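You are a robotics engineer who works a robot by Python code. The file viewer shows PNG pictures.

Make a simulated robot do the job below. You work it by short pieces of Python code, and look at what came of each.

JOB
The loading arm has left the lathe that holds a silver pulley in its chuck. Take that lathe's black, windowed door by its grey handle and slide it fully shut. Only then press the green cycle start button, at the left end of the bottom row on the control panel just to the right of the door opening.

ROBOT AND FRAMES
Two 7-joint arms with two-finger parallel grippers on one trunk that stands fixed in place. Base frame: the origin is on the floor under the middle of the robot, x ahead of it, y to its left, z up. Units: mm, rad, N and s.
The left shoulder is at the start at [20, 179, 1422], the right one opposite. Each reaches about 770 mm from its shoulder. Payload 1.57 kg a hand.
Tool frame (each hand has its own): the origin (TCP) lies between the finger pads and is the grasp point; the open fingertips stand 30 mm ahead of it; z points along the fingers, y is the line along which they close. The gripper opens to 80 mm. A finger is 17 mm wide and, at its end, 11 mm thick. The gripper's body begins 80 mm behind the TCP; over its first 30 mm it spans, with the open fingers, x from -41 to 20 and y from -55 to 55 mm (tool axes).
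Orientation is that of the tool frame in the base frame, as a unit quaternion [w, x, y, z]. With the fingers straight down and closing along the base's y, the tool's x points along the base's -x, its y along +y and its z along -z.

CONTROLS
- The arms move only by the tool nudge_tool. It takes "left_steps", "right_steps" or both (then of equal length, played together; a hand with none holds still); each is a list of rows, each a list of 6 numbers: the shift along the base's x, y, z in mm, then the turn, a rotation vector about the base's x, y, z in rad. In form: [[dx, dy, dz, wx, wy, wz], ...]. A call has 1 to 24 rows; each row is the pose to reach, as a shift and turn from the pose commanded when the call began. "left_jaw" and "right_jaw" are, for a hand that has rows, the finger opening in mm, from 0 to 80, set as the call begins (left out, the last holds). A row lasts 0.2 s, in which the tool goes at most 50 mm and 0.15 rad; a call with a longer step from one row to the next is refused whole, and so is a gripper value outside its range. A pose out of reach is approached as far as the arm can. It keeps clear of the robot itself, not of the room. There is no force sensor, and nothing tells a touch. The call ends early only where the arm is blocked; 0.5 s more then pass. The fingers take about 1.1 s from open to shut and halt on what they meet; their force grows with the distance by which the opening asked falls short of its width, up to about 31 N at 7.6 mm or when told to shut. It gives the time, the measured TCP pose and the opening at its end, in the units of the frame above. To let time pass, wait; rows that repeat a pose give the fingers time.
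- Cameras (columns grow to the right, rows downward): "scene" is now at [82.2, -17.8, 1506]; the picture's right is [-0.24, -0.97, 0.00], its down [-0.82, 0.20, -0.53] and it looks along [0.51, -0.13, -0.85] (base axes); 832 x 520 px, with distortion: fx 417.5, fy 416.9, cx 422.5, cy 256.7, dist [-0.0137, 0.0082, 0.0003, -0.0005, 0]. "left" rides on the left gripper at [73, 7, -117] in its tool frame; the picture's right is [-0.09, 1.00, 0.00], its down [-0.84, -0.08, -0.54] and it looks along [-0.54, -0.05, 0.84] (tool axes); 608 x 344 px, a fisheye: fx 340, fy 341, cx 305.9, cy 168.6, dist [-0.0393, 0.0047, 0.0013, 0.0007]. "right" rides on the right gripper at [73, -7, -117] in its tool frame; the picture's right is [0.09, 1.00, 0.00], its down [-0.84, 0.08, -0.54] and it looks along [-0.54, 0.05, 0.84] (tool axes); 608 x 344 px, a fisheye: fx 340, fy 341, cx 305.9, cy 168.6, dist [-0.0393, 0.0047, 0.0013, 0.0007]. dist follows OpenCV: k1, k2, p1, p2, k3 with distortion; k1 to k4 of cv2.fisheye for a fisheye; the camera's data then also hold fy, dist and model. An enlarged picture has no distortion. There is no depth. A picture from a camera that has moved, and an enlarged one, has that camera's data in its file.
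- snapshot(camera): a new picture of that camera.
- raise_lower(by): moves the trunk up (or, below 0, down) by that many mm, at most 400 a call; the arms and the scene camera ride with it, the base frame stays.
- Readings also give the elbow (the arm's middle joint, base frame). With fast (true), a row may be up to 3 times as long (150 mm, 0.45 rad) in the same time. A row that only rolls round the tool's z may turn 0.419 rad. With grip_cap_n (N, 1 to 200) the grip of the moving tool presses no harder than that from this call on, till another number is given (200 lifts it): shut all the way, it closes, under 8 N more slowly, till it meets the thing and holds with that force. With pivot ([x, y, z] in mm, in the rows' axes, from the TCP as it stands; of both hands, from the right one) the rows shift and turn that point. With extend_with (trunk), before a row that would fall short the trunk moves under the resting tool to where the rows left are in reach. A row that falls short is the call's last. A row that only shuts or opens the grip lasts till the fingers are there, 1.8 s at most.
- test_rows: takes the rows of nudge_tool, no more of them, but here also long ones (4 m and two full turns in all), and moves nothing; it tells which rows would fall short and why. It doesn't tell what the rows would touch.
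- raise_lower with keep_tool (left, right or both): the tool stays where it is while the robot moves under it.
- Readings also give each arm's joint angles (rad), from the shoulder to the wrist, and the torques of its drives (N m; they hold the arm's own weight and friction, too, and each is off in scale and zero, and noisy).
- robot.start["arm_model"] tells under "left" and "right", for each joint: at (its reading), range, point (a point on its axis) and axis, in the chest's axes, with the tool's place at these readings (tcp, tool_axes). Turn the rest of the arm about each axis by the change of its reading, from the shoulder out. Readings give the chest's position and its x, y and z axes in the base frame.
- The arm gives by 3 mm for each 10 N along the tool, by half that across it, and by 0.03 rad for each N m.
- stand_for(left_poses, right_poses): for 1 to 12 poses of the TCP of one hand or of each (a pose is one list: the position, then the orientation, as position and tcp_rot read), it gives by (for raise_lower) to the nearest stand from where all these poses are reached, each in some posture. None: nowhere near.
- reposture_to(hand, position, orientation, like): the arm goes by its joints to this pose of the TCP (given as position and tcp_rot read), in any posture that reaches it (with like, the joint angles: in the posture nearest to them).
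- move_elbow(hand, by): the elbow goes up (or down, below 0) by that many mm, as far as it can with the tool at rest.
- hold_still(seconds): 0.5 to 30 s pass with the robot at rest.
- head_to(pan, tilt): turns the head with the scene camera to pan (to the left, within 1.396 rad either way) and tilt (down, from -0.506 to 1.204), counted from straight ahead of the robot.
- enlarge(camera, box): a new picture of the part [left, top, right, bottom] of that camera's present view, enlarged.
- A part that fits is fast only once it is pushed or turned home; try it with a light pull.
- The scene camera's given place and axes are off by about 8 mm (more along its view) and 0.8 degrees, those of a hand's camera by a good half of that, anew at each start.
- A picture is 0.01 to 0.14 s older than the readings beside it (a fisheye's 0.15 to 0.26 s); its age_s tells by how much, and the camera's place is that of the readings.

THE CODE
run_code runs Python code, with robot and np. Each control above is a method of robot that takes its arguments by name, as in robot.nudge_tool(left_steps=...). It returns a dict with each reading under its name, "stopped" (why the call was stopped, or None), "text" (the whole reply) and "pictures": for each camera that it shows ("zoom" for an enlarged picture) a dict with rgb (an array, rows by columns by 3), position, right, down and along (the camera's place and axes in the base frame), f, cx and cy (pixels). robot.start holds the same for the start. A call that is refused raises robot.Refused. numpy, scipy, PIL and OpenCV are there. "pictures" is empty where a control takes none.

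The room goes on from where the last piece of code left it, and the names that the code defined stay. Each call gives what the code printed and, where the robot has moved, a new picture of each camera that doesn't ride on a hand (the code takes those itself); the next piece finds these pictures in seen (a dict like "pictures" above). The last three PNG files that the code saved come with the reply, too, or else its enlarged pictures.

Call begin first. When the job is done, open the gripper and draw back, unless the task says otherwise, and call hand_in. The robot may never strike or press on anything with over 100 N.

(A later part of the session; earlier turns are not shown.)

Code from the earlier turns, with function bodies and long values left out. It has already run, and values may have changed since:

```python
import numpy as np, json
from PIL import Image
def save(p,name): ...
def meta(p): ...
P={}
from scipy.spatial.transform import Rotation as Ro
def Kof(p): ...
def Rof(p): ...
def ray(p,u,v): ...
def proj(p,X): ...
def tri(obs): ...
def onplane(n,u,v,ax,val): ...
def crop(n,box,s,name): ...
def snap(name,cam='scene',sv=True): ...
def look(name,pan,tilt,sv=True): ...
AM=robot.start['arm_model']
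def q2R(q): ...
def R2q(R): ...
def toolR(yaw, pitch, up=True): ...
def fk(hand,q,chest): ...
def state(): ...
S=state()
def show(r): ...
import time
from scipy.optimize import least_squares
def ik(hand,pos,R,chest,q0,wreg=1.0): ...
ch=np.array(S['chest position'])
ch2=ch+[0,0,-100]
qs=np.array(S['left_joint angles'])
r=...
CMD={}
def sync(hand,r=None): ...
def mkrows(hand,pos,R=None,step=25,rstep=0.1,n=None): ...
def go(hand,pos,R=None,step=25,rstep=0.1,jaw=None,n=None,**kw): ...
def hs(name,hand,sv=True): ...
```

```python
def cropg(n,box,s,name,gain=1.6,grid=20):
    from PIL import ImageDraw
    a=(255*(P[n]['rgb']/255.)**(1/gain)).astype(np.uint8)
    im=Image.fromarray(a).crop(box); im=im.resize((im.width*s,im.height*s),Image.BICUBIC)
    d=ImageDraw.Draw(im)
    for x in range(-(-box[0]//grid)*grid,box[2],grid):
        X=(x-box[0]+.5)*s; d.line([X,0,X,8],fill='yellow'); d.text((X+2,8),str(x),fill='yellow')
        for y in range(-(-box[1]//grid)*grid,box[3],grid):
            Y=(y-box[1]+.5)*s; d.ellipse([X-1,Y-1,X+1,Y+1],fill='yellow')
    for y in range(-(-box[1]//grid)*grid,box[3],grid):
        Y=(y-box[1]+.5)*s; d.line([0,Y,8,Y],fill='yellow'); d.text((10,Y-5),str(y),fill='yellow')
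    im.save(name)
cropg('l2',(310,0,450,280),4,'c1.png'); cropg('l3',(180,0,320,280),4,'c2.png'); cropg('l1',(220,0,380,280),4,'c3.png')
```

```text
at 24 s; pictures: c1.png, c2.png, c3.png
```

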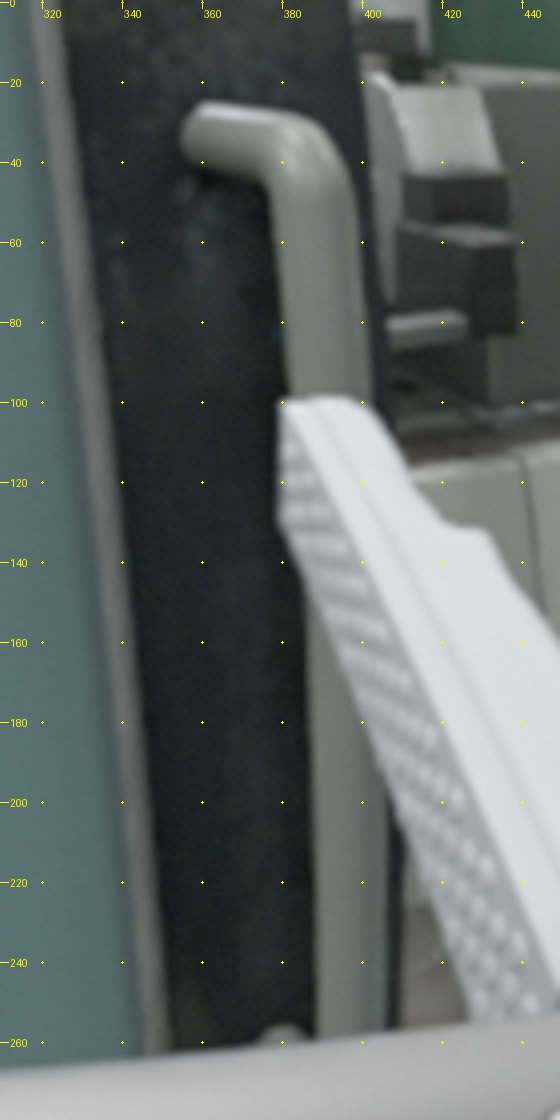

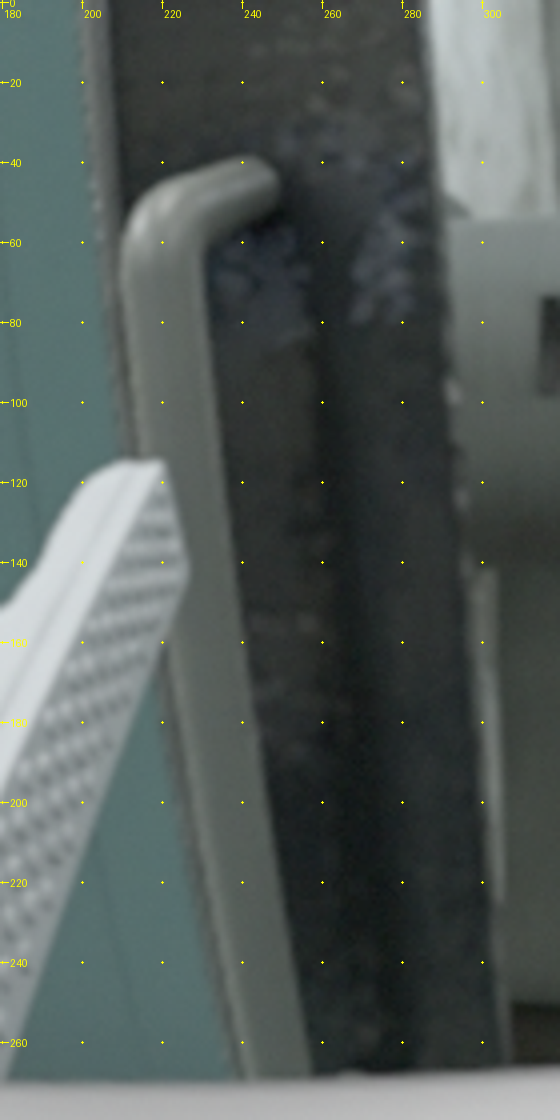

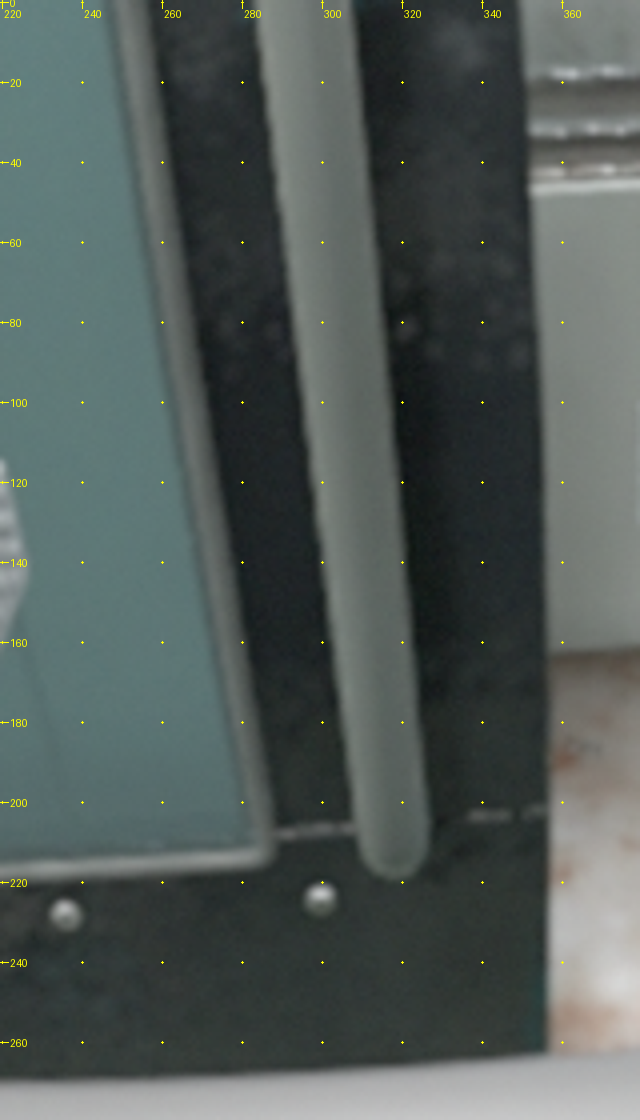

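```python
def fitline(obs,x0=(530,285,0.1,0)):
    rs=[ray(P[n],u,v) for n,u,v in obs]
    def f(a):
        p=np.array([a[0],a[1],1100.]); d=np.array([a[2],a[3],1.])
        out=[]
        for o,r in rs:
            nn=np.cross(d,r); out.append((p-o)@nn/np.linalg.norm(nn))
        return np.array(out)
    s=least_squares(f,x0); return s.x.round(3),s.fun.round(1)
bar=[('l2',388.5,60),('l2',391,90),('l2',397,220),('l2',397,250),('l3',221,80),('l3',223.5,105),('l3',236.5,200),('l3',247,260),('l1',297,10),('l1',306,100),('l1',315.5,180)]
print('bar',fitline(bar))
print('foot',tri([('l2',361,34),('l3',242,46)]), tri([('l2',361,34),('l3',242,46),('sG',419,135)]))
print('edge',fitline([('l2',397,10),('l2',404,70),('l2',410,230),('l3',287,20),('l3',293,100),('l3',301,200),('l1',350,20),('l1',355,120),('l1',357,240)],(580,240,0.1,0)))
print('frame',fitline([('l2',323,20),('l2',335,120),('l2',346,240),('l3',204,20),('l3',207,60),('l1',255,20),('l1',268,100),('l1',281,180)],(580,300,0.1,0)))
o,d1=ray(P['l1'],295,100);o,d2=ray(P['l1'],317.5,100);print('dia',np.linalg.norm(d1-d2)*np.linalg.norm(onplane('l1',306,100,0,520)-o))
print('rail',[onplane('sG',u,v,2,660) for u,v in ((430,394),(560,446),(700,504))],[onplane('sF',u,v,2,660) for u,v in ((378,347),(500,373),(636,403))])
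```

```text
bar (array([529.38, 272.36,   0.13,   0.  ]), array([ 0.1, -0.2, -0.2, -0.2,  0.1, -0.1, -0.3, -0.3,  0.5, -0.2,  0.8]))
foot (array([ 588.6,  273.1, 1203.6]), [0.4, 0.4]) (array([ 578.9,  275.1, 1201.9]), [3.7, 6.3, 7.1])
edge (array([578.54, 228.45,   0.13,   0.  ]), array([-0. ,  0.3,  0.4, -0.1,  0.2,  0.6, -0.6, -0.6, -0.1]))
frame (array([572.8 , 309.47,   0.11,   0.  ]), array([-0. ,  0.1, -0.1,  0.3, -0.3, -0.3,  0.3, -0. ]))
dia 17.114212185683055
rail [array([531. , 234.7, 660. ]), array([537.8, -31. , 660. ]), array([ 540.4, -265.8,  660. ])] [array([529.7, 238.7, 660. ]), array([535. , -41.8, 660. ]), array([ 537.9, -328. ,  660. ])]
at 24 s; pictures: none, as the robot has not moved
```

```python
print('left0 rail',[onplane('left0',u,v,2,655) for u,v in ((195,73),(300,63),(424,57))])
print('right0 rail',[onplane('right0',u,v,2,655) for u,v in ((352,94),(450,107),(530,121))])
print('s0 rail',[onplane('s0',u,v,2,655) for u,v in ((257,313),(380,287),(498,261))])
print('win',[onplane('l1',u,v,2,930) for u,v in ((92,221),(230,216),(280,214))])
Rg=toolR(0,0.13,True)
go('left',[440,272,1112],Rg)
rows,_=mkrows('left',[526,272.4,1100.4],Rg); print(robot.test_rows(left_steps=rows+[[86,-y,-11.6,0,0,0] for y in (100,200,250,300,350)])['text'])
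go('left',[485,272.4,1105.8],Rg,step=15,jaw=60); hs('l4','left')
```

```text
left0 rail [array([ 526.8, -327.8,  655. ]), array([535.5, -67.8, 655. ]), array([535.8, 235.1, 655. ])]
right0 rail [array([ 539.5, -322.7,  655. ]), array([538.4, -52.4, 655. ]), array([535.3, 240. , 655. ])]
s0 rail [array([541.7, 247.3, 655. ]), array([540.7, -29.9, 655. ]), array([ 542.4, -316.5,  655. ])]
win [array([541. , 577.1, 930. ]), array([542.4, 372.7, 930. ]), array([541.1, 314.9, 930. ])]
left t 25.6 at [439.9, 274.1, 1113.0] err [-0.1  2.1  1. ] [ 0.  0. -0.] w 80.0 stopped None tq [5.31, 9.76, 4.28, 2.16, -0.37, -0.02, 0.06]
every row is in reach
left t 26.9 at [483.7, 271.7, 1107.1] err [-1.3 -0.7  1.3] [-0.  0. -0.] w 59.9 stopped None tq [6.3, 8.89, 4.8, 2.08, -0.27, 0.16, 0.05]
at 27 s; pictures: scene, l4.png
```

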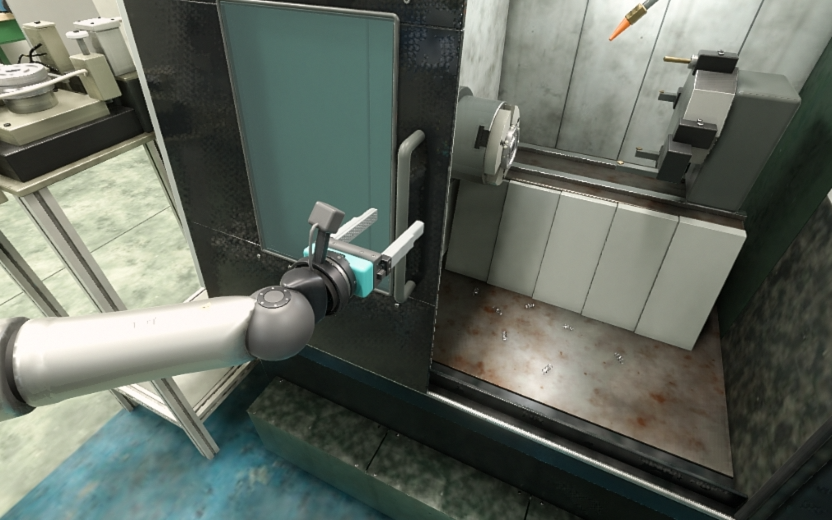

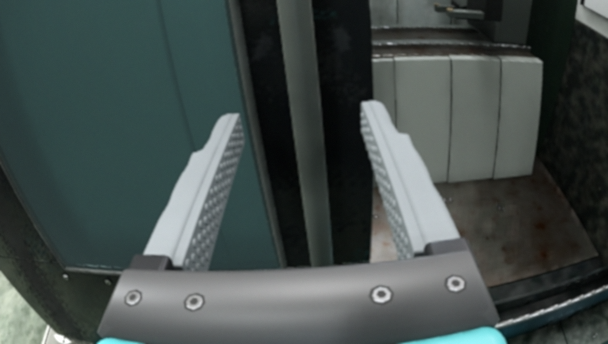

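```python
print(proj(P['l4'],[[529.4+0.13*(z-1100),272.4,z] for z in (1150,1100,1050,1000)]))
r=robot.hold_still(seconds=0.5); p=np.array(r['left_position']); R=q2R(r['left_tcp_rot'])
print(proj(P['l4'],[p+R.apply([x,y,30]) for y in (-30,30) for x in (8.5,-8.5)]))
cropg('l4',(200,0,420,280),4,'c1.png')
```

```text
[[296.21  27.09]
 [306.22 121.78]
 [314.03 197.78]
 [319.69 254.15]]
[[243.78 123.72]
 [249.77 154.07]
 [368.89 113.21]
 [369.06 144.49]]
at 28 s; pictures: scene, c1.png
```

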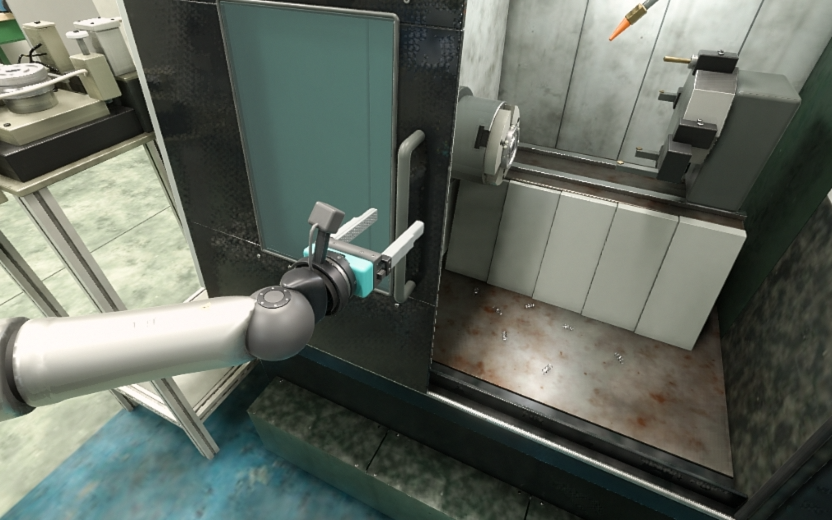

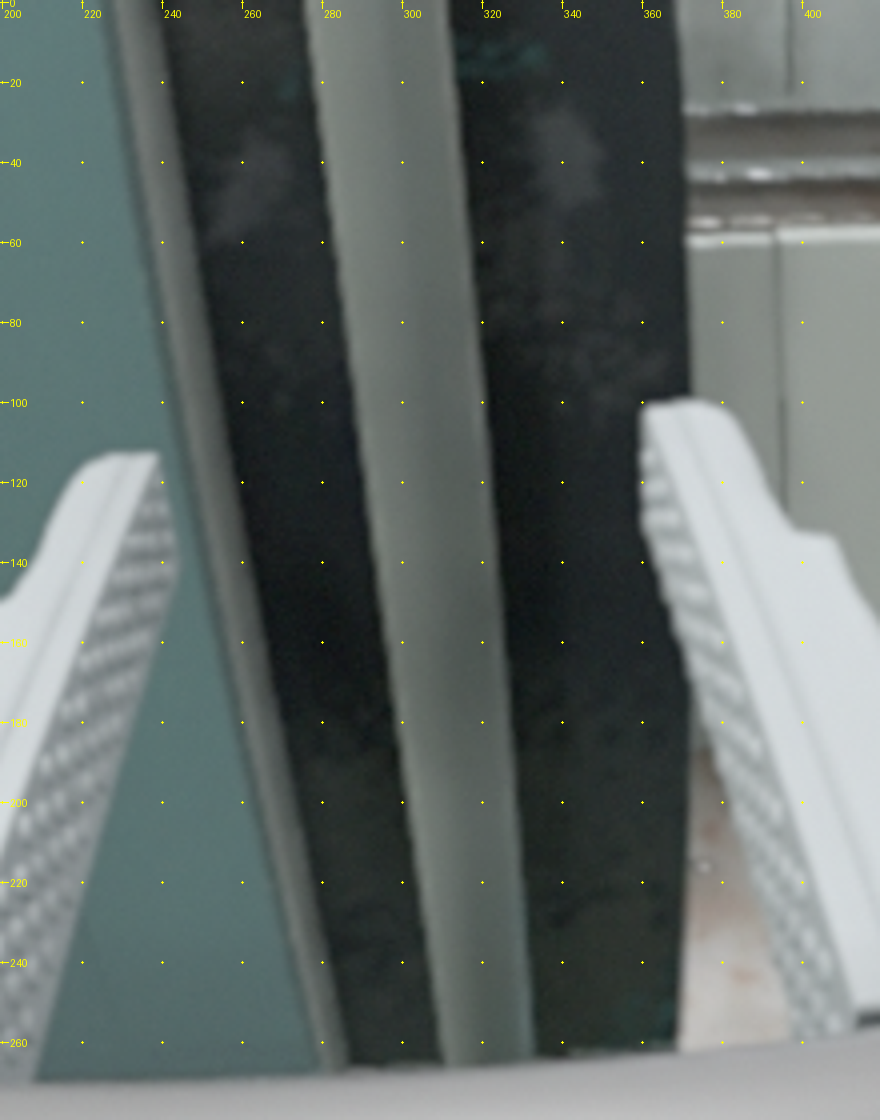

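```python
go('left',[522,269.5,1101],Rg,step=10); hs('l5','left')
r=robot.enlarge(camera='scene',box=[330,150,490,300]); save(r['pictures']['zoom'],'z.png')
```

```text
left t 29.0 at [522.0, 268.4, 1103.1] err [ 0.  -1.1  2.1] [ 0.  0. -0.] w 59.9 stopped None tq [6.88, 8.41, 5.12, 2.03, -0.29, 0.2, 0.09]
at 29 s; pictures: scene, l5.png, z.png
```

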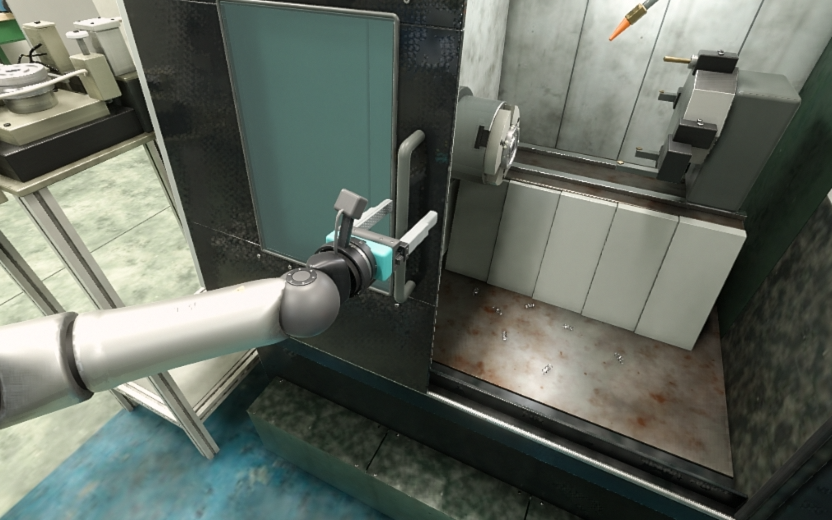

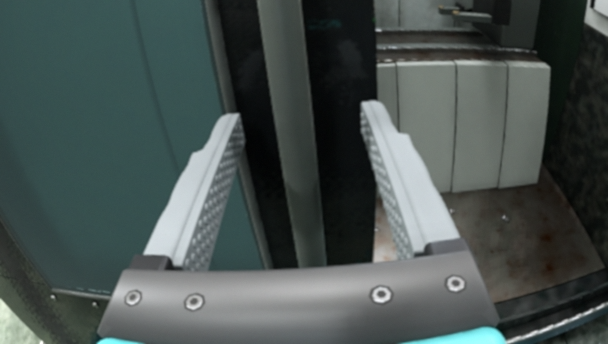

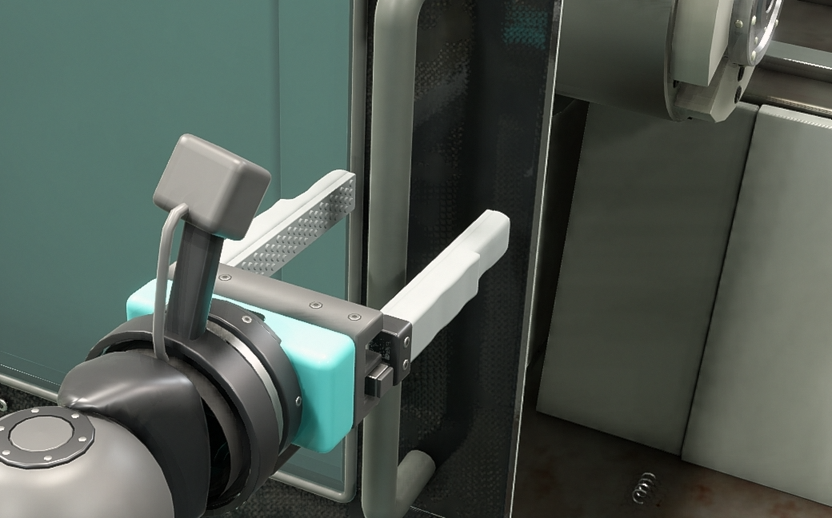

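```python
go('left',[522,270.7,1101],Rg)
go('left',[522,270.7,1101],Rg,jaw=0,n=1)
r=robot.hold_still(seconds=0.5); print(r['left_width'],r['left_position'],r['left_joint torques'])
for y in (260,245,230):
    go('left',[522,y,1101],Rg,step=5)
hs('l6','left')
```

```text
left t 29.8 at [521.7, 268.1, 1100.8] err [-0.3 -2.6 -0.2] [ 0.  0. -0.] w 59.9 stopped None tq [6.26, 8.77, 5.35, 2.01, -0.39, 0.27, 0.11]
left t 30.8 at [521.7, 268.4, 1100.9] err [-0.3 -2.3 -0.1] [0. 0. 0.] w 15.8 stopped None tq [6.85, 8.06, 5.24, 2.26, -0.31, 0.17, 0.06]
15.8 [521.7, 268.4, 1100.9] [6.76, 8.32, 4.79, 2.29, -0.32, 0.29, 0.12]
left t 32.1 at [521.8, 268.3, 1100.8] err [-0.2  8.3 -0.2] [0.   0.   0.01] w 15.6 stopped None tq [7.29, 0.31, 2.05, 6.53, -0.32, 2.3, 0.06]
left t 33.1 at [520.7, 252.2, 1101.7] err [-1.3  7.2  0.7] [0.   0.   0.02] w 15.6 stopped None tq [6.93, 1.52, 2.66, 5.66, -0.38, 2.2, 0.02]
left t 34.2 at [521.1, 239.6, 1100.3] err [-0.9  9.6 -0.7] [0.   0.   0.02] w 15.6 stopped None tq [7.3, 0.16, 1.99, 5.47, -0.13, 1.96, -0.03]
at 35 s; pictures: scene, l6.png
```

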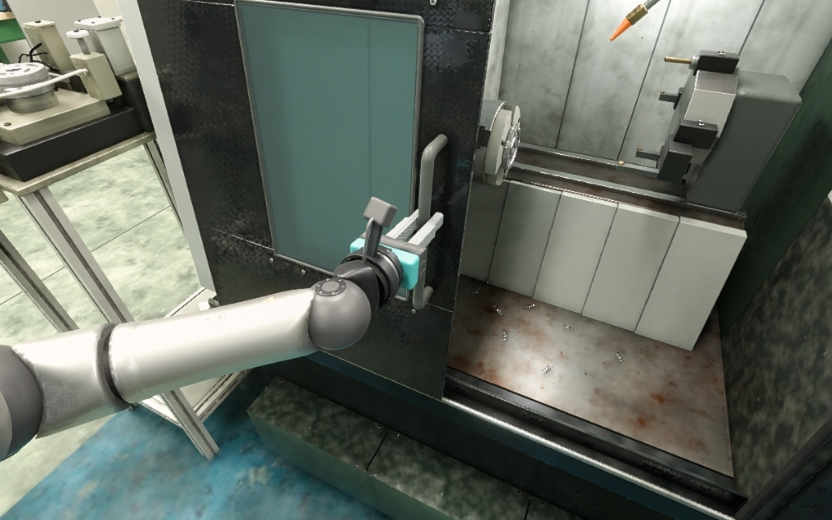

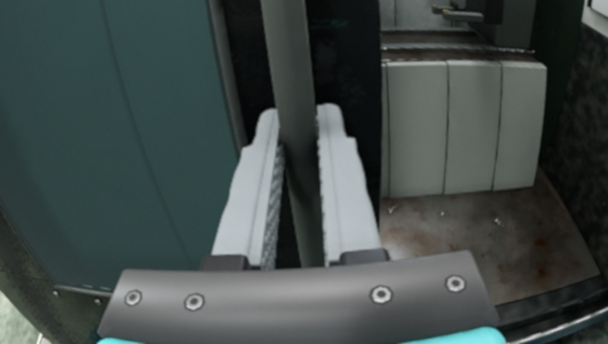

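```python
for y in (130,30,-40):
    r=go('left',[522,y,1101],Rg,step=12)
    if r['stopped'] or abs(r['left_position'][1]-y)>20: break
hs('l7','left'); look('sH',-0.1,0.7,False)
```

```text
left t 36.9 at [521.5, 137.7, 1100.7] err [-0.5  7.7 -0.3] [0.   0.   0.02] w 15.8 stopped None tq [7.65, -4.01, 0.55, 4.11, 0.13, 1.9, -0.01]
left t 39.2 at [521.8, 35.9, 1102.1] err [-0.2  5.9  1.1] [0.   0.   0.01] w 15.8 stopped None tq [8.81, -7.2, 0.32, 4.41, 0.21, 2.02, 0.06]
left t 40.8 at [521.2, -35.8, 1101.4] err [-0.8  4.2  0.4] [ 0.   -0.    0.01] w 15.8 stopped None tq [8.72, -11.21, 0.16, 3.64, 0.33, 1.84, 0.07]
at 43 s; pictures: scene, l7.png
```

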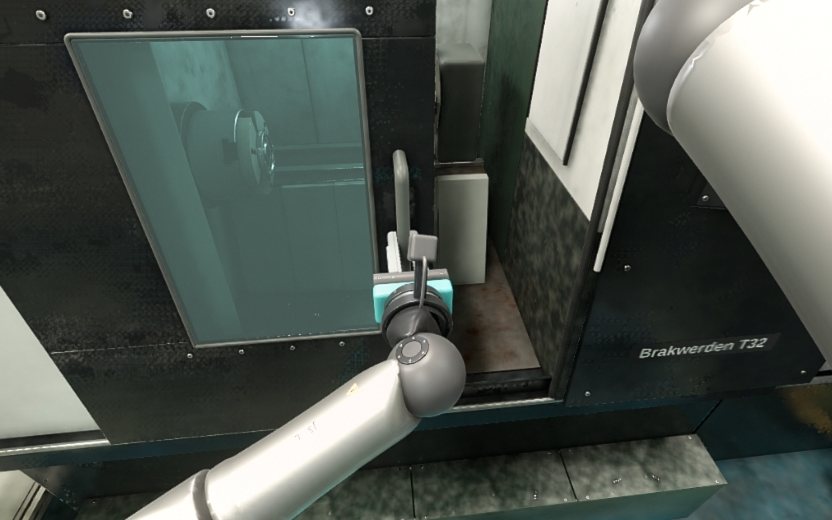

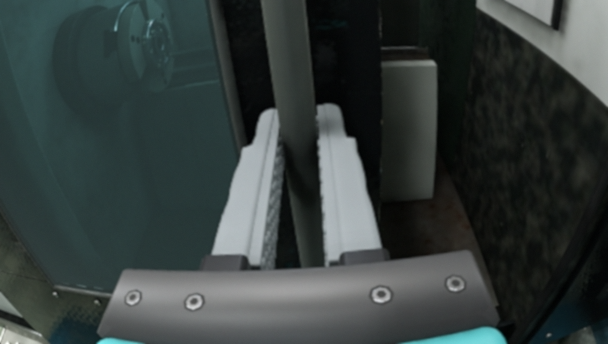

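```python
go('left',[522,-36,1101],Rg)
go('left',[522,-36,1101],Rg,jaw=60,n=1)
go('left',[430,-36,1113],Rg,step=20)
hs('l8','left')
r=go('left',[400,330,1130],Rg,step=40)
show(r)
chn=np.array(r['chest position']); qs=np.array(r['right_joint angles'])
for up,q0 in ((True,[0.1,1.1,0.7,2.2,0.7,-0.8,1.2]),):
  for tgt in ([400,-250,1120.],[420,-100,1120.]):
    q,e=ik('right',np.array(tgt),toolR(0,0.13,up),chn,np.array(q0)); print(up,q.round(2),e)
    for s in np.linspace(0,1,9):
        p,R,pts=fk('right',qs+(q-qs)*s,chn); print('  ',p.round(),R[:,2].round(2),pts[3].round(),pts[5].round())
```

```text
left t 43.8 at [521.2, -35.9, 1101.4] err [-0.8  0.1  0.4] [0.   0.   0.01] w 16.0 stopped None tq [8.43, -6.36, 1.76, 2.93, -0.08, 0.87, 0.1]
left t 44.7 at [522.4, -35.8, 1100.7] err [ 0.4  0.2 -0.3] [0. 0. 0.] w 60.0 stopped None tq [8.76, -5.21, 2.99, 3.62, -0.51, 0.39, 0.09]
left t 46.2 at [428.9, -36.0, 1113.7] err [-1.1  0.   0.7] [0. 0. 0.] w 60.0 stopped None tq [6.17, -4.98, 2.06, 3.46, -0.59, 0.44, 0.14]
left t 49.1 at [400.2, 330.3, 1130.1] err [0.2 0.3 0.1] [ 0.  0. -0.] w 60.0 stopped None tq [4.13, 11.91, 3.62, 1.14, -0.25, -0.27, 0.1]
time_s 49.1
stopped None
left_position [400.2, 330.3, 1130.1]
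left_tcp_rot [0.0, 0.753, -0.001, 0.659]
left_width 60.0
left_joint angles [-0.073, 1.679, -0.737, 2.295, -0.888, -0.944, -0.843]
left_joint torques [4.13, 11.91, 3.62, 1.14, -0.25, -0.27, 0.1]
left_elbow [45.4, 469.1, 1330.3]
right_position [335.0, -452.4, 1226.2]
right_tcp_rot [0.0, 0.0, 1.0, 0.0]
right_width 80.0
right_joint angles [1.768, -0.066, 1.405, 1.599, 1.367, 1.74, 1.576]
right_elbow [306.5, -188.1, 1383.4]
chest position [1.3, -0.5, 1322.4]
True [-0.17 -0.35  0.53  2.41  0.7  -0.92  2.34] 0.010116825819867952
   [ 336. -452. 1225.] [ 0. -0. -1.] [ 307. -188. 1384.] [ 336. -452. 1435.]
   [ 275. -522. 1208.] [-0.3  -0.41 -0.86] [ 314. -177. 1317.] [ 337. -437. 1389.]
   [ 232. -568. 1242.] [-0.48 -0.72 -0.5 ] [ 304. -166. 1250.] [ 333. -417. 1346.]
   [ 232. -581. 1299.] [-0.45 -0.89 -0.03] [ 279. -154. 1187.] [ 325. -393. 1305.]
   [ 274. -557. 1344.] [-0.18 -0.91  0.38] [ 240. -142. 1132.] [ 312. -366. 1265.]
   [ 341. -502. 1348.] [ 0.23 -0.78  0.58] [ 189. -130. 1088.] [ 292. -337. 1227.]
   [ 400. -424. 1303.] [ 0.65 -0.56  0.52] [ 129. -118. 1057.] [ 265. -308. 1194.]
   [ 425. -337. 1219.] [ 0.93 -0.28  0.25] [  64. -105. 1043.] [ 231. -278. 1166.]
   [ 400. -250. 1120.] [ 0.99  0.   -0.13] [  -2.  -93. 1044.] [ 192. -250. 1147.]
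True [-0.33 -0.35 -0.16  2.34 -0.17 -0.59  2.9 ] 0.033813989235183126
   [ 336. -452. 1225.] [ 0. -0. -1.] [ 307. -188. 1384.] [ 336. -452. 1435.]
   [ 256. -519. 1238.] [-0.41 -0.43 -0.81] [ 314. -176. 1313.] [ 341. -428. 1407.]
   [ 220. -544. 1311.] [-0.62 -0.72 -0.31] [ 302. -164. 1243.] [ 350. -393. 1377.]
   [ 247. -520. 1391.] [-0.52 -0.81  0.25] [ 273. -150. 1177.] [ 358. -349. 1338.]
   [ 322. -454. 1430.] [-0.16 -0.74  0.65] [ 228. -135. 1120.] [ 357. -299. 1293.]
   [ 405. -361. 1407.] [ 0.3  -0.55  0.78] [ 170. -120. 1077.] [ 342. -245. 1244.]
   [ 460. -262. 1329.] [ 0.71 -0.33  0.62] [ 102. -105. 1051.] [ 311. -192. 1199.]
   [ 465. -171. 1224.] [ 0.95 -0.14  0.28] [  30.  -90. 1044.] [ 266. -143. 1165.]
   [ 420. -100. 1120.] [ 0.99  0.   -0.13] [ -42.  -75. 1056.] [ 212. -100. 1147.]
at 49 s; pictures: scene, l8.png
```

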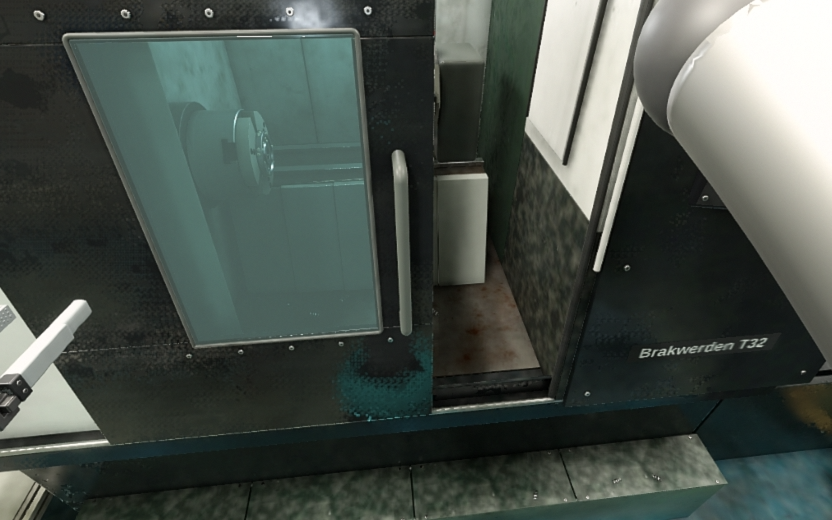

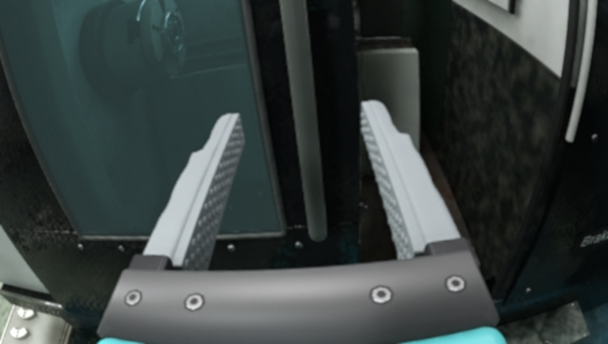

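```python
q,e=ik('right',np.array([400,-270,1120.]),toolR(0,0.15,True),chn,np.array([0,1.43,0.73,2.38,0.73,-0.98,1.24])); print(q.round(2),e)
for s in np.linspace(0,1,9):
    p,R,pts=fk('right',qs+(q-qs)*s,chn); print('  ',p.round(),R[:,2].round(2),pts[3].round(),pts[5].round())
qR=q
```

```text
[-0.17 -0.25  0.55  2.39  0.71 -0.94  2.43] 0.009950580591048717
   [ 336. -452. 1225.] [ 0. -0. -1.] [ 307. -188. 1384.] [ 336. -452. 1435.]
   [ 271. -525. 1207.] [-0.3  -0.4  -0.86] [ 314. -181. 1317.] [ 334. -441. 1389.]
   [ 223. -575. 1243.] [-0.5  -0.71 -0.49] [ 305. -174. 1250.] [ 328. -425. 1346.]
   [ 219. -590. 1304.] [-0.47 -0.88 -0.01] [ 280. -166. 1186.] [ 318. -405. 1307.]
   [ 261. -569. 1353.] [-0.21 -0.89  0.4 ] [ 241. -158. 1131.] [ 304. -381. 1269.]
   [ 330. -515. 1361.] [ 0.21 -0.77  0.61] [ 190. -149. 1086.] [ 286. -355. 1233.]
   [ 395. -440. 1315.] [ 0.64 -0.54  0.55] [ 130. -141. 1054.] [ 261. -327. 1200.]
   [ 424. -354. 1227.] [ 0.93 -0.27  0.26] [  65. -132. 1037.] [ 229. -298. 1172.]
   [ 400. -270. 1120.] [ 0.99  0.   -0.15] [  -3. -123. 1036.] [ 192. -270. 1151.]
at 49 s; pictures: none, as the robot has not moved
```

```python
q,e=ik('right',np.array([400,-270,1120.]),toolR(0,0.15,True),chn,np.array([0,1.43,-0.73,2.38,-0.73,-0.98,-1.24])); print(q.round(2),e)
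for s in np.linspace(0,1,11):
    p,R,pts=fk('right',qs+(q-qs)*s,chn); print('  ',p.round(),R[:,2].round(2),pts[3].round(),pts[5].round())
qR=q
rows,_=None,None
CMD['right']=(np.array([335.3,-452.4,1226.]),q2R([0,0,1,0]))
for up in (True,False):
    rows,_=mkrows('right',[380,-300,1130],toolR(0,0.13,up),n=20)
    print(up,robot.test_rows(right_steps=rows)['text'])
```

```text
[-0.01  1.43 -0.73  2.39 -0.73 -0.99 -1.24] 0.00010623393720465248
   [ 336. -452. 1225.] [ 0. -0. -1.] [ 307. -188. 1384.] [ 336. -452. 1435.]
   [ 197. -555. 1264.] [-0.42 -0.36 -0.83] [ 309. -230. 1339.] [ 285. -480. 1438.]
   [  82. -583. 1379.] [-0.8  -0.48 -0.36] [ 298. -270. 1294.] [ 250. -482. 1455.]
   [  48. -537. 1525.] [-0.9  -0.36  0.25] [ 276. -306. 1255.] [ 237. -461. 1473.]
   [ 108. -445. 1638.] [-0.66 -0.1   0.75] [ 245. -340. 1224.] [ 246. -425. 1481.]
   [ 231. -345. 1668.] [-0.19  0.18  0.97] [ 208. -370. 1203.] [ 270. -382. 1466.]
   [ 363. -267. 1609.] [0.32 0.35 0.88] [ 168. -397. 1193.] [ 296. -340. 1424.]
   [ 457. -226. 1485.] [0.7  0.37 0.6 ] [ 128. -420. 1194.] [ 309. -304. 1358.]
   [ 490. -221. 1340.] [0.92 0.28 0.28] [  92. -439. 1207.] [ 298. -280. 1281.]
   [ 465. -240. 1211.] [0.99 0.14 0.02] [  62. -455. 1231.] [ 257. -269. 1207.]
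   [ 400. -270. 1120.] [ 0.99  0.   -0.15] [  42. -465. 1262.] [ 192. -270. 1151.]
True every row is in reach
False right hand would fall short: row 20 (row 20: joint 3, 5, 6 at its end (1 is at the shoulder); short by 8.0 mm and 0.052 rad; another posture of the arm reaches the last pose; with extend_with the robot looks for a place from which the rows are in reach)
at 49 s; pictures: scene
```

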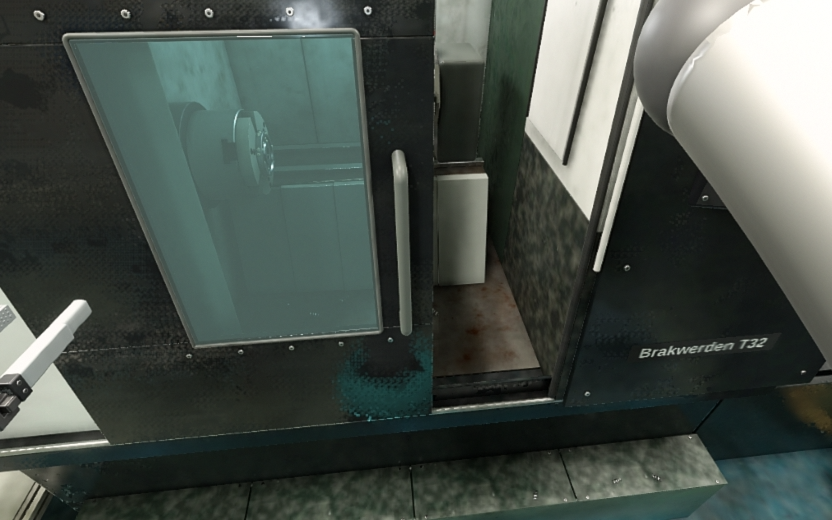

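```python
def rel(hand,pos,R):
    p0,R0=CMD[hand]; return [float(x) for x in np.r_[np.array(pos)-p0,(R*R0.inv()).as_rotvec()]]
rows,_=mkrows('right',[380,-300,1130],Rg,n=10)
print(rows[-1])
rows+= [rel('right',p,Rg) for p in ([420,-150,1115],[430,-36,1113],[522,-36,1101],[522,-150,1101],[522,-250,1101],[522,-320,1101],[430,-320,1113])]
print(robot.test_rows(right_steps=rows)['text'])
# two-stage joint path
qm,e=ik('right',np.array([360,-100,1200.]),q2R([0,0,1,0]),chn,np.array([1.6,0.4,-1.4,1.6,-1.3,1.6,-1.6])); print(qm.round(2),e)
for s in np.linspace(0,1,9):
    p,R,pts=fk('right',qs+(qm-qs)*s,chn); print('  ',p.round(),R[:,2].round(2),pts[3].round(),pts[5].round())
```

```text
[44.69999999999999, 152.39999999999998, -96.0, 2.072458286257961, 0.0, -2.3610423657380806]
right hand would fall short: row 11, 12, 13, 14, 15, 16, 17 (row 11: joint 1, 3 at its end (1 is at the shoulder); short by 118.0 mm and 0.0 rad; another posture of the arm reaches the last pose; with extend_with the robot looks for a place from which the rows are in reach)
[ 1.69  0.7  -1.41  1.96 -1.39  1.76 -1.85] 0.0026651462479382426
   [ 336. -452. 1225.] [ 0. -0. -1.] [ 307. -188. 1384.] [ 336. -452. 1435.]
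   [ 209. -494. 1330.] [-0.34 -0.22 -0.91] [ 304. -213. 1390.] [ 281. -448. 1522.]
   [ 100. -450. 1440.] [-0.66 -0.21 -0.73] [ 300. -234. 1394.] [ 238. -407. 1593.]
   [  43. -338. 1522.] [-0.83  0.01 -0.56] [ 295. -253. 1396.] [ 217. -340. 1639.]
   [  52. -198. 1548.] [-0.81  0.3  -0.51] [ 290. -270. 1394.] [ 221. -261. 1655.]
   [ 118.  -80. 1511.] [-0.62  0.51 -0.6 ] [ 285. -287. 1388.] [ 248. -186. 1637.]
   [ 211.  -20. 1424.] [-0.37  0.52 -0.77] [ 279. -305. 1380.] [ 288. -129. 1585.]
   [ 301.  -30. 1311.] [-0.14  0.33 -0.93] [ 271. -324. 1369.] [ 330. -100. 1507.]
   [ 360. -100. 1200.] [-0. -0. -1.] [ 260. -345. 1355.] [ 360. -100. 1410.]
at 49 s; pictures: scene
```

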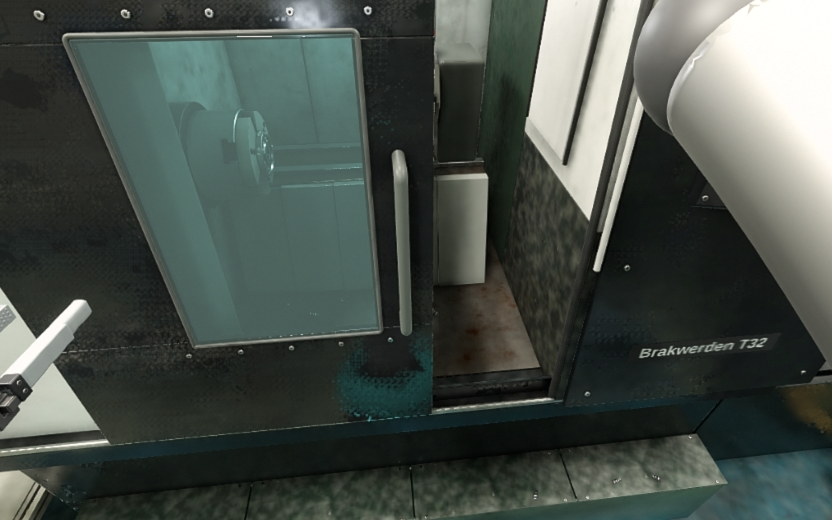

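```python
def keypts(q):
    p,R,pts=fk('right',q,chn)
    return np.array([p+R@[0,0,30],p+R@[90,0,-117],p+R@[0,60,-80],p+R@[0,-60,-80],pts[5],pts[3],(pts[3]+pts[5])/2]),p,R
def pathcost(v,qe,N):
    W=np.vstack([qs,v.reshape(-1,7),qe]); out=[]
    for a,b in zip(W[:-1],W[1:]):
        out+=list((b-a)*20)
        pa=fk('right',a,chn)[0]
        for s in (0.33,0.66,1.0):
            K,p,R=keypts(a+(b-a)*s)
            out+=list(np.maximum(0,K[:,0]-430)); out+=list(np.maximum(0,-680-K[:,1]))
            rad=np.hypot(K[:,0],K[:,1]); out+=list(np.maximum(0,290-rad)); out+=list(np.maximum(0,K[:,2]-1500)); out+=list(np.maximum(0,900-K[:,2]))
            out+=list(0.1*(p-[360,-380,1180]))
    return np.array(out)
N=4; rg=np.array(AM['right']['range'])
v0=np.array([qs+(qR-qs)*(i+1)/(N+1) for i in range(N)]); v0[:,0]=np.array([1.1,0.5,0.1,0.0]); v0[:,5]=[1.2,0.5,-0.2,-0.7]
t0=time.time()
s=least_squares(pathcost,v0.ravel(),args=(qR,N),bounds=(np.tile(rg[:,0]+.15,N),np.tile(rg[:,1]-.1,N)),max_nfev=25)
W=np.vstack([qs,s.x.reshape(-1,7),qR]); print(time.time()-t0); print(W.round(2))
for a,b in zip(W[:-1],W[1:]):
    for t in (0.5,1):
        K,p,R=keypts(a+(b-a)*t); print(p.round(),R[:,2].round(2),'elb',K[5].round(),'wr',K[4].round(),'maxx',K[:,0].max().round(),'miny',K[:,1].min().round())
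```

```text
5.7941436767578125
[[ 1.77 -0.07  1.4   1.6   1.37  1.74  1.58]
 [ 0.92 -0.23  0.62  1.65  1.44  1.89  1.01]
 [ 0.08  0.47 -0.2   1.48  1.04  1.57  0.45]
 [-0.1   1.49 -0.49  1.52  0.52  1.06 -0.11]
 [ 0.07  2.06 -0.66  2.04 -0.05  0.1  -0.68]
 [-0.01  1.43 -0.73  2.39 -0.73 -0.99 -1.24]]
[ 321. -451. 1212.] [-0.31 -0.31 -0.9 ] elb [ 309. -161. 1271.] wr [ 387. -385. 1400.] maxx 387.0 miny -480.0
[ 333. -404. 1176.] [-0.47 -0.58 -0.67] elb [ 264. -130. 1166.] wr [ 430. -281. 1316.] maxx 430.0 miny -421.0
[ 318. -455. 1231.] [-0.51 -0.83  0.21] elb [ 184. -220. 1082.] wr [ 425. -280. 1187.] maxx 425.0 miny -480.0
[ 366. -392. 1189.] [ 0.15 -0.52  0.84] elb [  69. -306. 1063.] wr [ 334. -284. 1012.] maxx 426.0 miny -408.0
[ 406. -353. 1219.] [0.52 0.25 0.81] elb [  46. -416. 1152.] wr [ 296. -406. 1049.] maxx 421.0 miny -430.0
[ 409. -351. 1160.] [0.69 0.72 0.12] elb [  43. -469. 1284.] wr [ 265. -502. 1134.] maxx 430.0 miny -502.0
[ 407. -341. 1125.] [ 0.66  0.62 -0.43] elb [  46. -468. 1367.] wr [ 269. -471. 1215.] maxx 427.0 miny -480.0
[ 396. -386. 1138.] [ 0.71  0.23 -0.67] elb [  35. -445. 1445.] wr [ 246. -434. 1278.] maxx 417.0 miny -457.0
[ 405. -330. 1086.] [ 0.86  0.14 -0.5 ] elb [  42. -470. 1356.] wr [ 225. -359. 1190.] maxx 431.0 miny -470.0
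[ 400. -270. 1120.] [ 0.99  0.   -0.15] elb [  42. -465. 1262.] wr [ 192. -270. 1151.] maxx 430.0 miny -465.0
at 49 s; pictures: none, as the robot has not moved
```

```python
for w in W[1:]:
    p,R,_=fk('right',w,chn)
    try:
        r=robot.reposture_to(hand='right',position=[float(x) for x in p],orientation=R2q(Ro.from_matrix(R)),like=[float(x) for x in w])
    except robot.Refused as e:
        print('refused',e); break
    qa=np.array(r['right_joint angles']); print(r['time_s'],r['stopped'],r['right_position'],qa,(qa-w).round(2))
    CMD['right']=(p,Ro.from_matrix(R))
    if r['stopped'] or np.abs(qa-w).max()>0.5: break
hs('r1','right')
```

```text
51.2 None [333.2, -404.7, 1174.7] [ 0.98 -0.3   0.73  1.65  1.36  1.79  1.03] [ 0.06 -0.07  0.11 -0.01 -0.08 -0.1   0.02]
refused it found no way there; nothing moved
at 52 s; pictures: scene, r1.png
```

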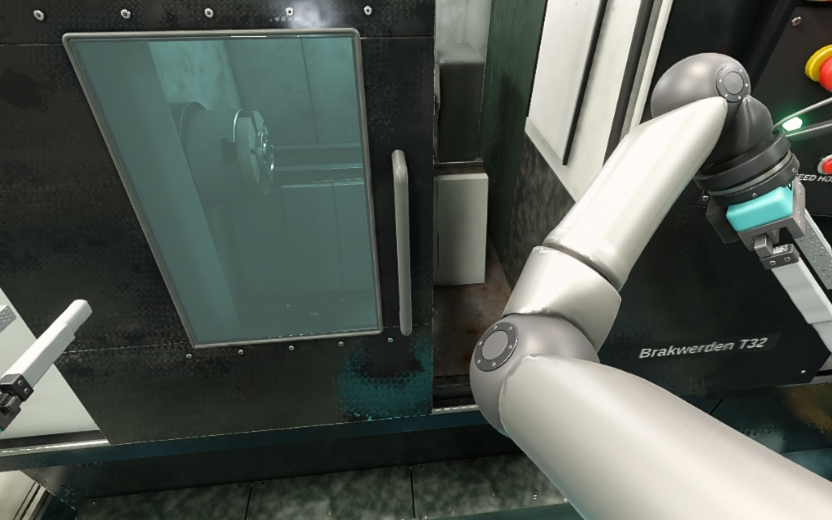

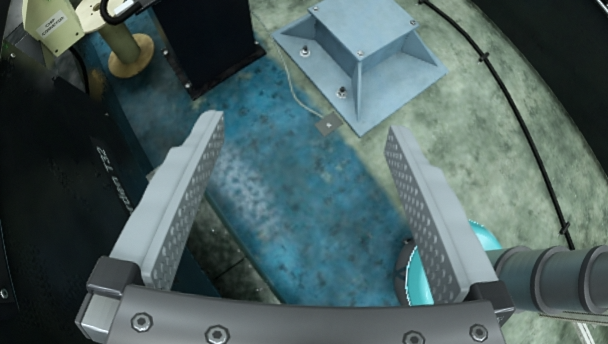

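```python
def rp(w):
    p,R,_=fk('right',w,chn)
    try:
        r=robot.reposture_to(hand='right',position=[float(x) for x in p],orientation=R2q(Ro.from_matrix(R)),like=[float(x) for x in w])
    except robot.Refused as e:
        print('refused',e,w); return False
    qa=np.array(r['right_joint angles']); print(r['time_s'],r['stopped'],r['right_position'],qa,(qa-w).round(2))
    CMD['right']=(p,Ro.from_matrix(R))
    return not (r['stopped'] or np.abs(qa-w).max()>0.5)
seq=[]
for a,b in zip(W[1:-1],W[2:]):
    seq+=[a+(b-a)*0.5,b]
for i,w in enumerate(seq):
    if not rp(w): print('at',i); break
```

```text
refused it found no way there; nothing moved [0.5  0.12 0.21 1.56 1.24 1.73 0.73]
at 0
at 52 s; pictures: scene
```

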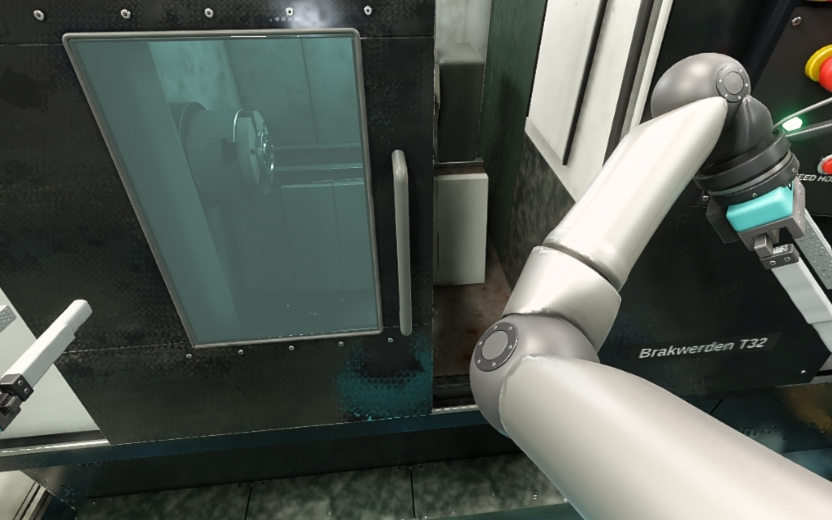

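```python
def segd(c,a,b):
    t=np.clip((c-a)@(b-a)/((b-a)@(b-a)),0,1); return np.linalg.norm(c-a-t*(b-a))
r=robot.hold_still(seconds=0.5); qs=np.array(r['right_joint angles'])
for w in [qs]+seq:
    K,p,R=keypts(w); print(w.round(2),segd(K[1],K[4],K[5]).round())
def pathcost2(v,qe,N):
    out=list(pathcost(v,qe,N))
    for w in v.reshape(-1,7): out.append(300*max(0,abs(w[5])-1.15))
    return np.array(out)
N=4
v0=np.array([[0.8,-0.1,0.6,1.7,1.3,1.1,1.1],[0.1,0.5,-0.1,1.6,1.0,1.0,0.5],[-0.1,1.3,-0.5,1.6,0.5,0.8,-0.1],[0.05,1.7,-0.66,2.04,-0.05,0.0,-0.68]])
s=least_squares(pathcost2,v0.ravel(),args=(qR,N),bounds=(np.tile(rg[:,0]+.15,N),np.tile(rg[:,1]-.1,N)),max_nfev=25)
W=np.vstack([qs,s.x.reshape(-1,7),qR]); print(W.round(2))
for a,b in zip(W[:-1],W[1:]):
    for t in (0.5,1):
        K,p,R=keypts(a+(b-a)*t); print(p.round(),R[:,2].round(2),'elb',K[5].round(),'wr',K[4].round(),'maxx',K[:,0].max().round(),'miny',K[:,1].min().round(),segd(K[1],K[4],K[5]).round())
```

```text
[ 0.98 -0.3   0.73  1.64  1.36  1.79  1.04] 129.0
[0.5  0.12 0.21 1.56 1.24 1.73 0.73] 129.0
[ 0.08  0.47 -0.2   1.48  1.04  1.57  0.45] 129.0
[-0.01  0.98 -0.34  1.5   0.78  1.31  0.17] 129.0
[-0.1   1.49 -0.49  1.52  0.52  1.06 -0.11] 129.0
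[-0.01  1.78 -0.58  1.78  0.23  0.58 -0.4 ] 129.0
[ 0.07  2.06 -0.66  2.04 -0.05  0.1  -0.68] 129.0
[ 0.03  1.74 -0.7   2.22 -0.39 -0.45 -0.96] 129.0
[-0.01  1.43 -0.73  2.39 -0.73 -0.99 -1.24] 129.0
[[ 0.98 -0.3   0.73  1.64  1.36  1.79  1.04]
 [ 0.06  0.46 -0.03  1.54  1.01  1.16  0.76]
 [-0.28  1.07 -0.17  1.52  0.64  1.15  0.28]
 [-0.12  1.79 -0.44  1.65  0.2   0.82 -0.22]
 [ 0.04  2.1  -0.66  2.12 -0.2  -0.07 -0.73]
 [-0.01  1.43 -0.73  2.39 -0.73 -0.99 -1.24]]
[ 325. -488. 1255.] [-0.43 -0.86  0.27] elb [ 189. -213. 1085.] wr [ 415. -307. 1197.] maxx 415.0 miny -514.0 129.0
[ 417. -418. 1210.] [ 0.39 -0.47  0.79] elb [  65. -309. 1063.] wr [ 335. -319. 1044.] maxx 430.0 miny -432.0 129.0
[ 408. -394. 1202.] [ 0.59 -0.03  0.81] elb [  25. -379. 1108.] wr [ 285. -387. 1032.] maxx 426.0 miny -441.0 129.0
[ 394. -362. 1164.] [0.72 0.4  0.57] elb [   7. -432. 1175.] wr [ 243. -446. 1044.] maxx 415.0 miny -449.0 129.0
[ 412. -325. 1164.] [0.66 0.74 0.14] elb [  38. -467. 1268.] wr [ 272. -480. 1135.] maxx 431.0 miny -480.0 129.0
[ 407. -349. 1155.] [ 0.59  0.72 -0.37] elb [  53. -466. 1371.] wr [ 283. -499. 1233.] maxx 425.0 miny -499.0 129.0
[ 403. -363. 1125.] [ 0.64  0.44 -0.63] elb [  49. -456. 1415.] wr [ 269. -455. 1258.] maxx 422.0 miny -468.0 129.0
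[ 395. -388. 1139.] [ 0.74  0.13 -0.66] elb [  38. -439. 1456.] wr [ 239. -415. 1278.] maxx 417.0 miny -457.0 129.0
[ 405. -329. 1099.] [ 0.89  0.11 -0.45] elb [  42. -469. 1361.] wr [ 219. -352. 1194.] maxx 432.0 miny -469.0 129.0
[ 400. -270. 1120.] [ 0.99  0.   -0.15] elb [  42. -465. 1262.] wr [ 192. -270. 1151.] maxx 430.0 miny -465.0 129.0
at 52 s; pictures: scene
```

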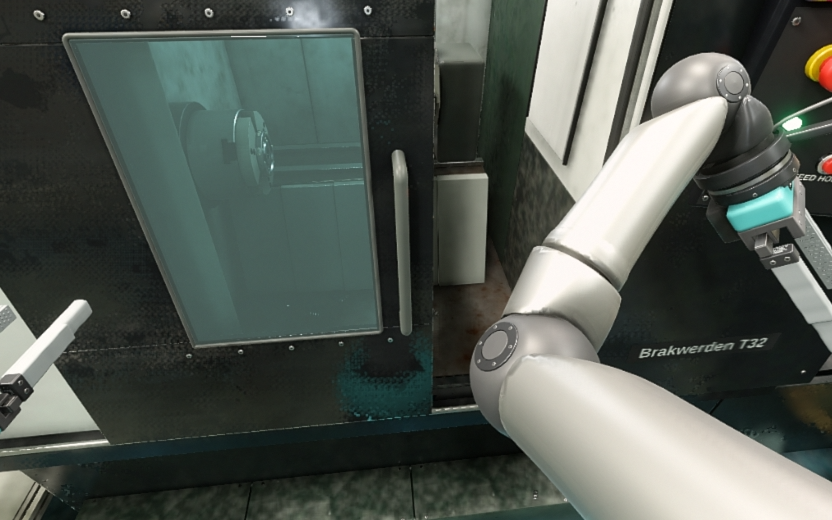

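```python
seq=[]
for a,b in zip(W[:-1],W[1:]):
    seq+=[a+(b-a)*0.5,b]
for i,w in enumerate(seq):
    if not rp(w): print('at',i); break
```

```text
refused it found no way there; nothing moved [0.52 0.08 0.35 1.59 1.18 1.48 0.9 ]
at 0
at 52 s; pictures: scene
```

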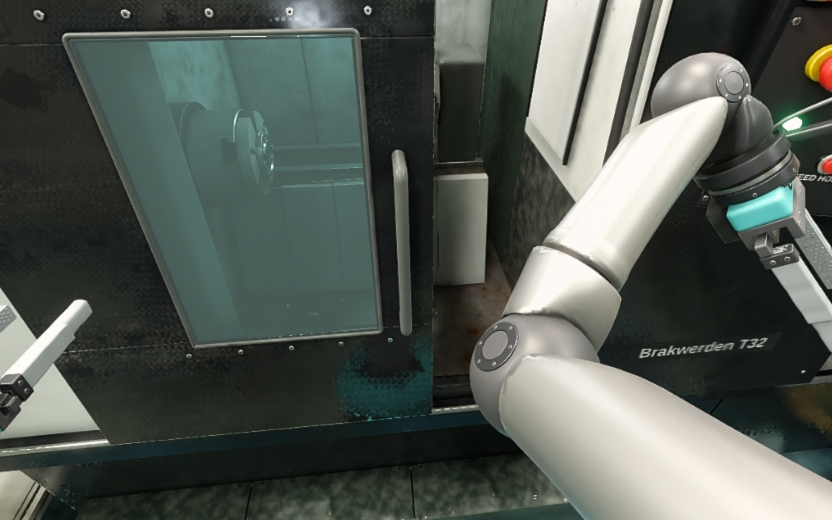

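```python
sync('right')
for up in (True,False):
    Rx=toolR(0,0.13,up)
    rows,_=mkrows('right',[420,-330,1130],Rx,n=10)
    print(np.round(rows[-1],2))
    rows+= [rel('right',p,Rx) for p in ([420,-150,1115],[430,-36,1113],[522,-36,1101],[522,-150,1101],[522,-250,1101],[522,-320,1101],[430,-320,1113])]
    print(up,robot.test_rows(right_steps=rows)['text'])
```

```text
[ 86.6   74.6  -44.8   -0.69  -0.28   2.19]
True every row is in reach
[ 86.6   74.6  -44.8    0.99  -2.1   -0.41]
False right hand would fall short: row 8, 11, 12, 13, 14, 15, 16, 17 (row 8: the arm would meet the robot's body; short by 7.0 mm and 0.14 rad; another posture of the arm reaches the last pose; with extend_with the robot looks for a place from which the rows are in reach)
at 53 s; pictures: scene
```

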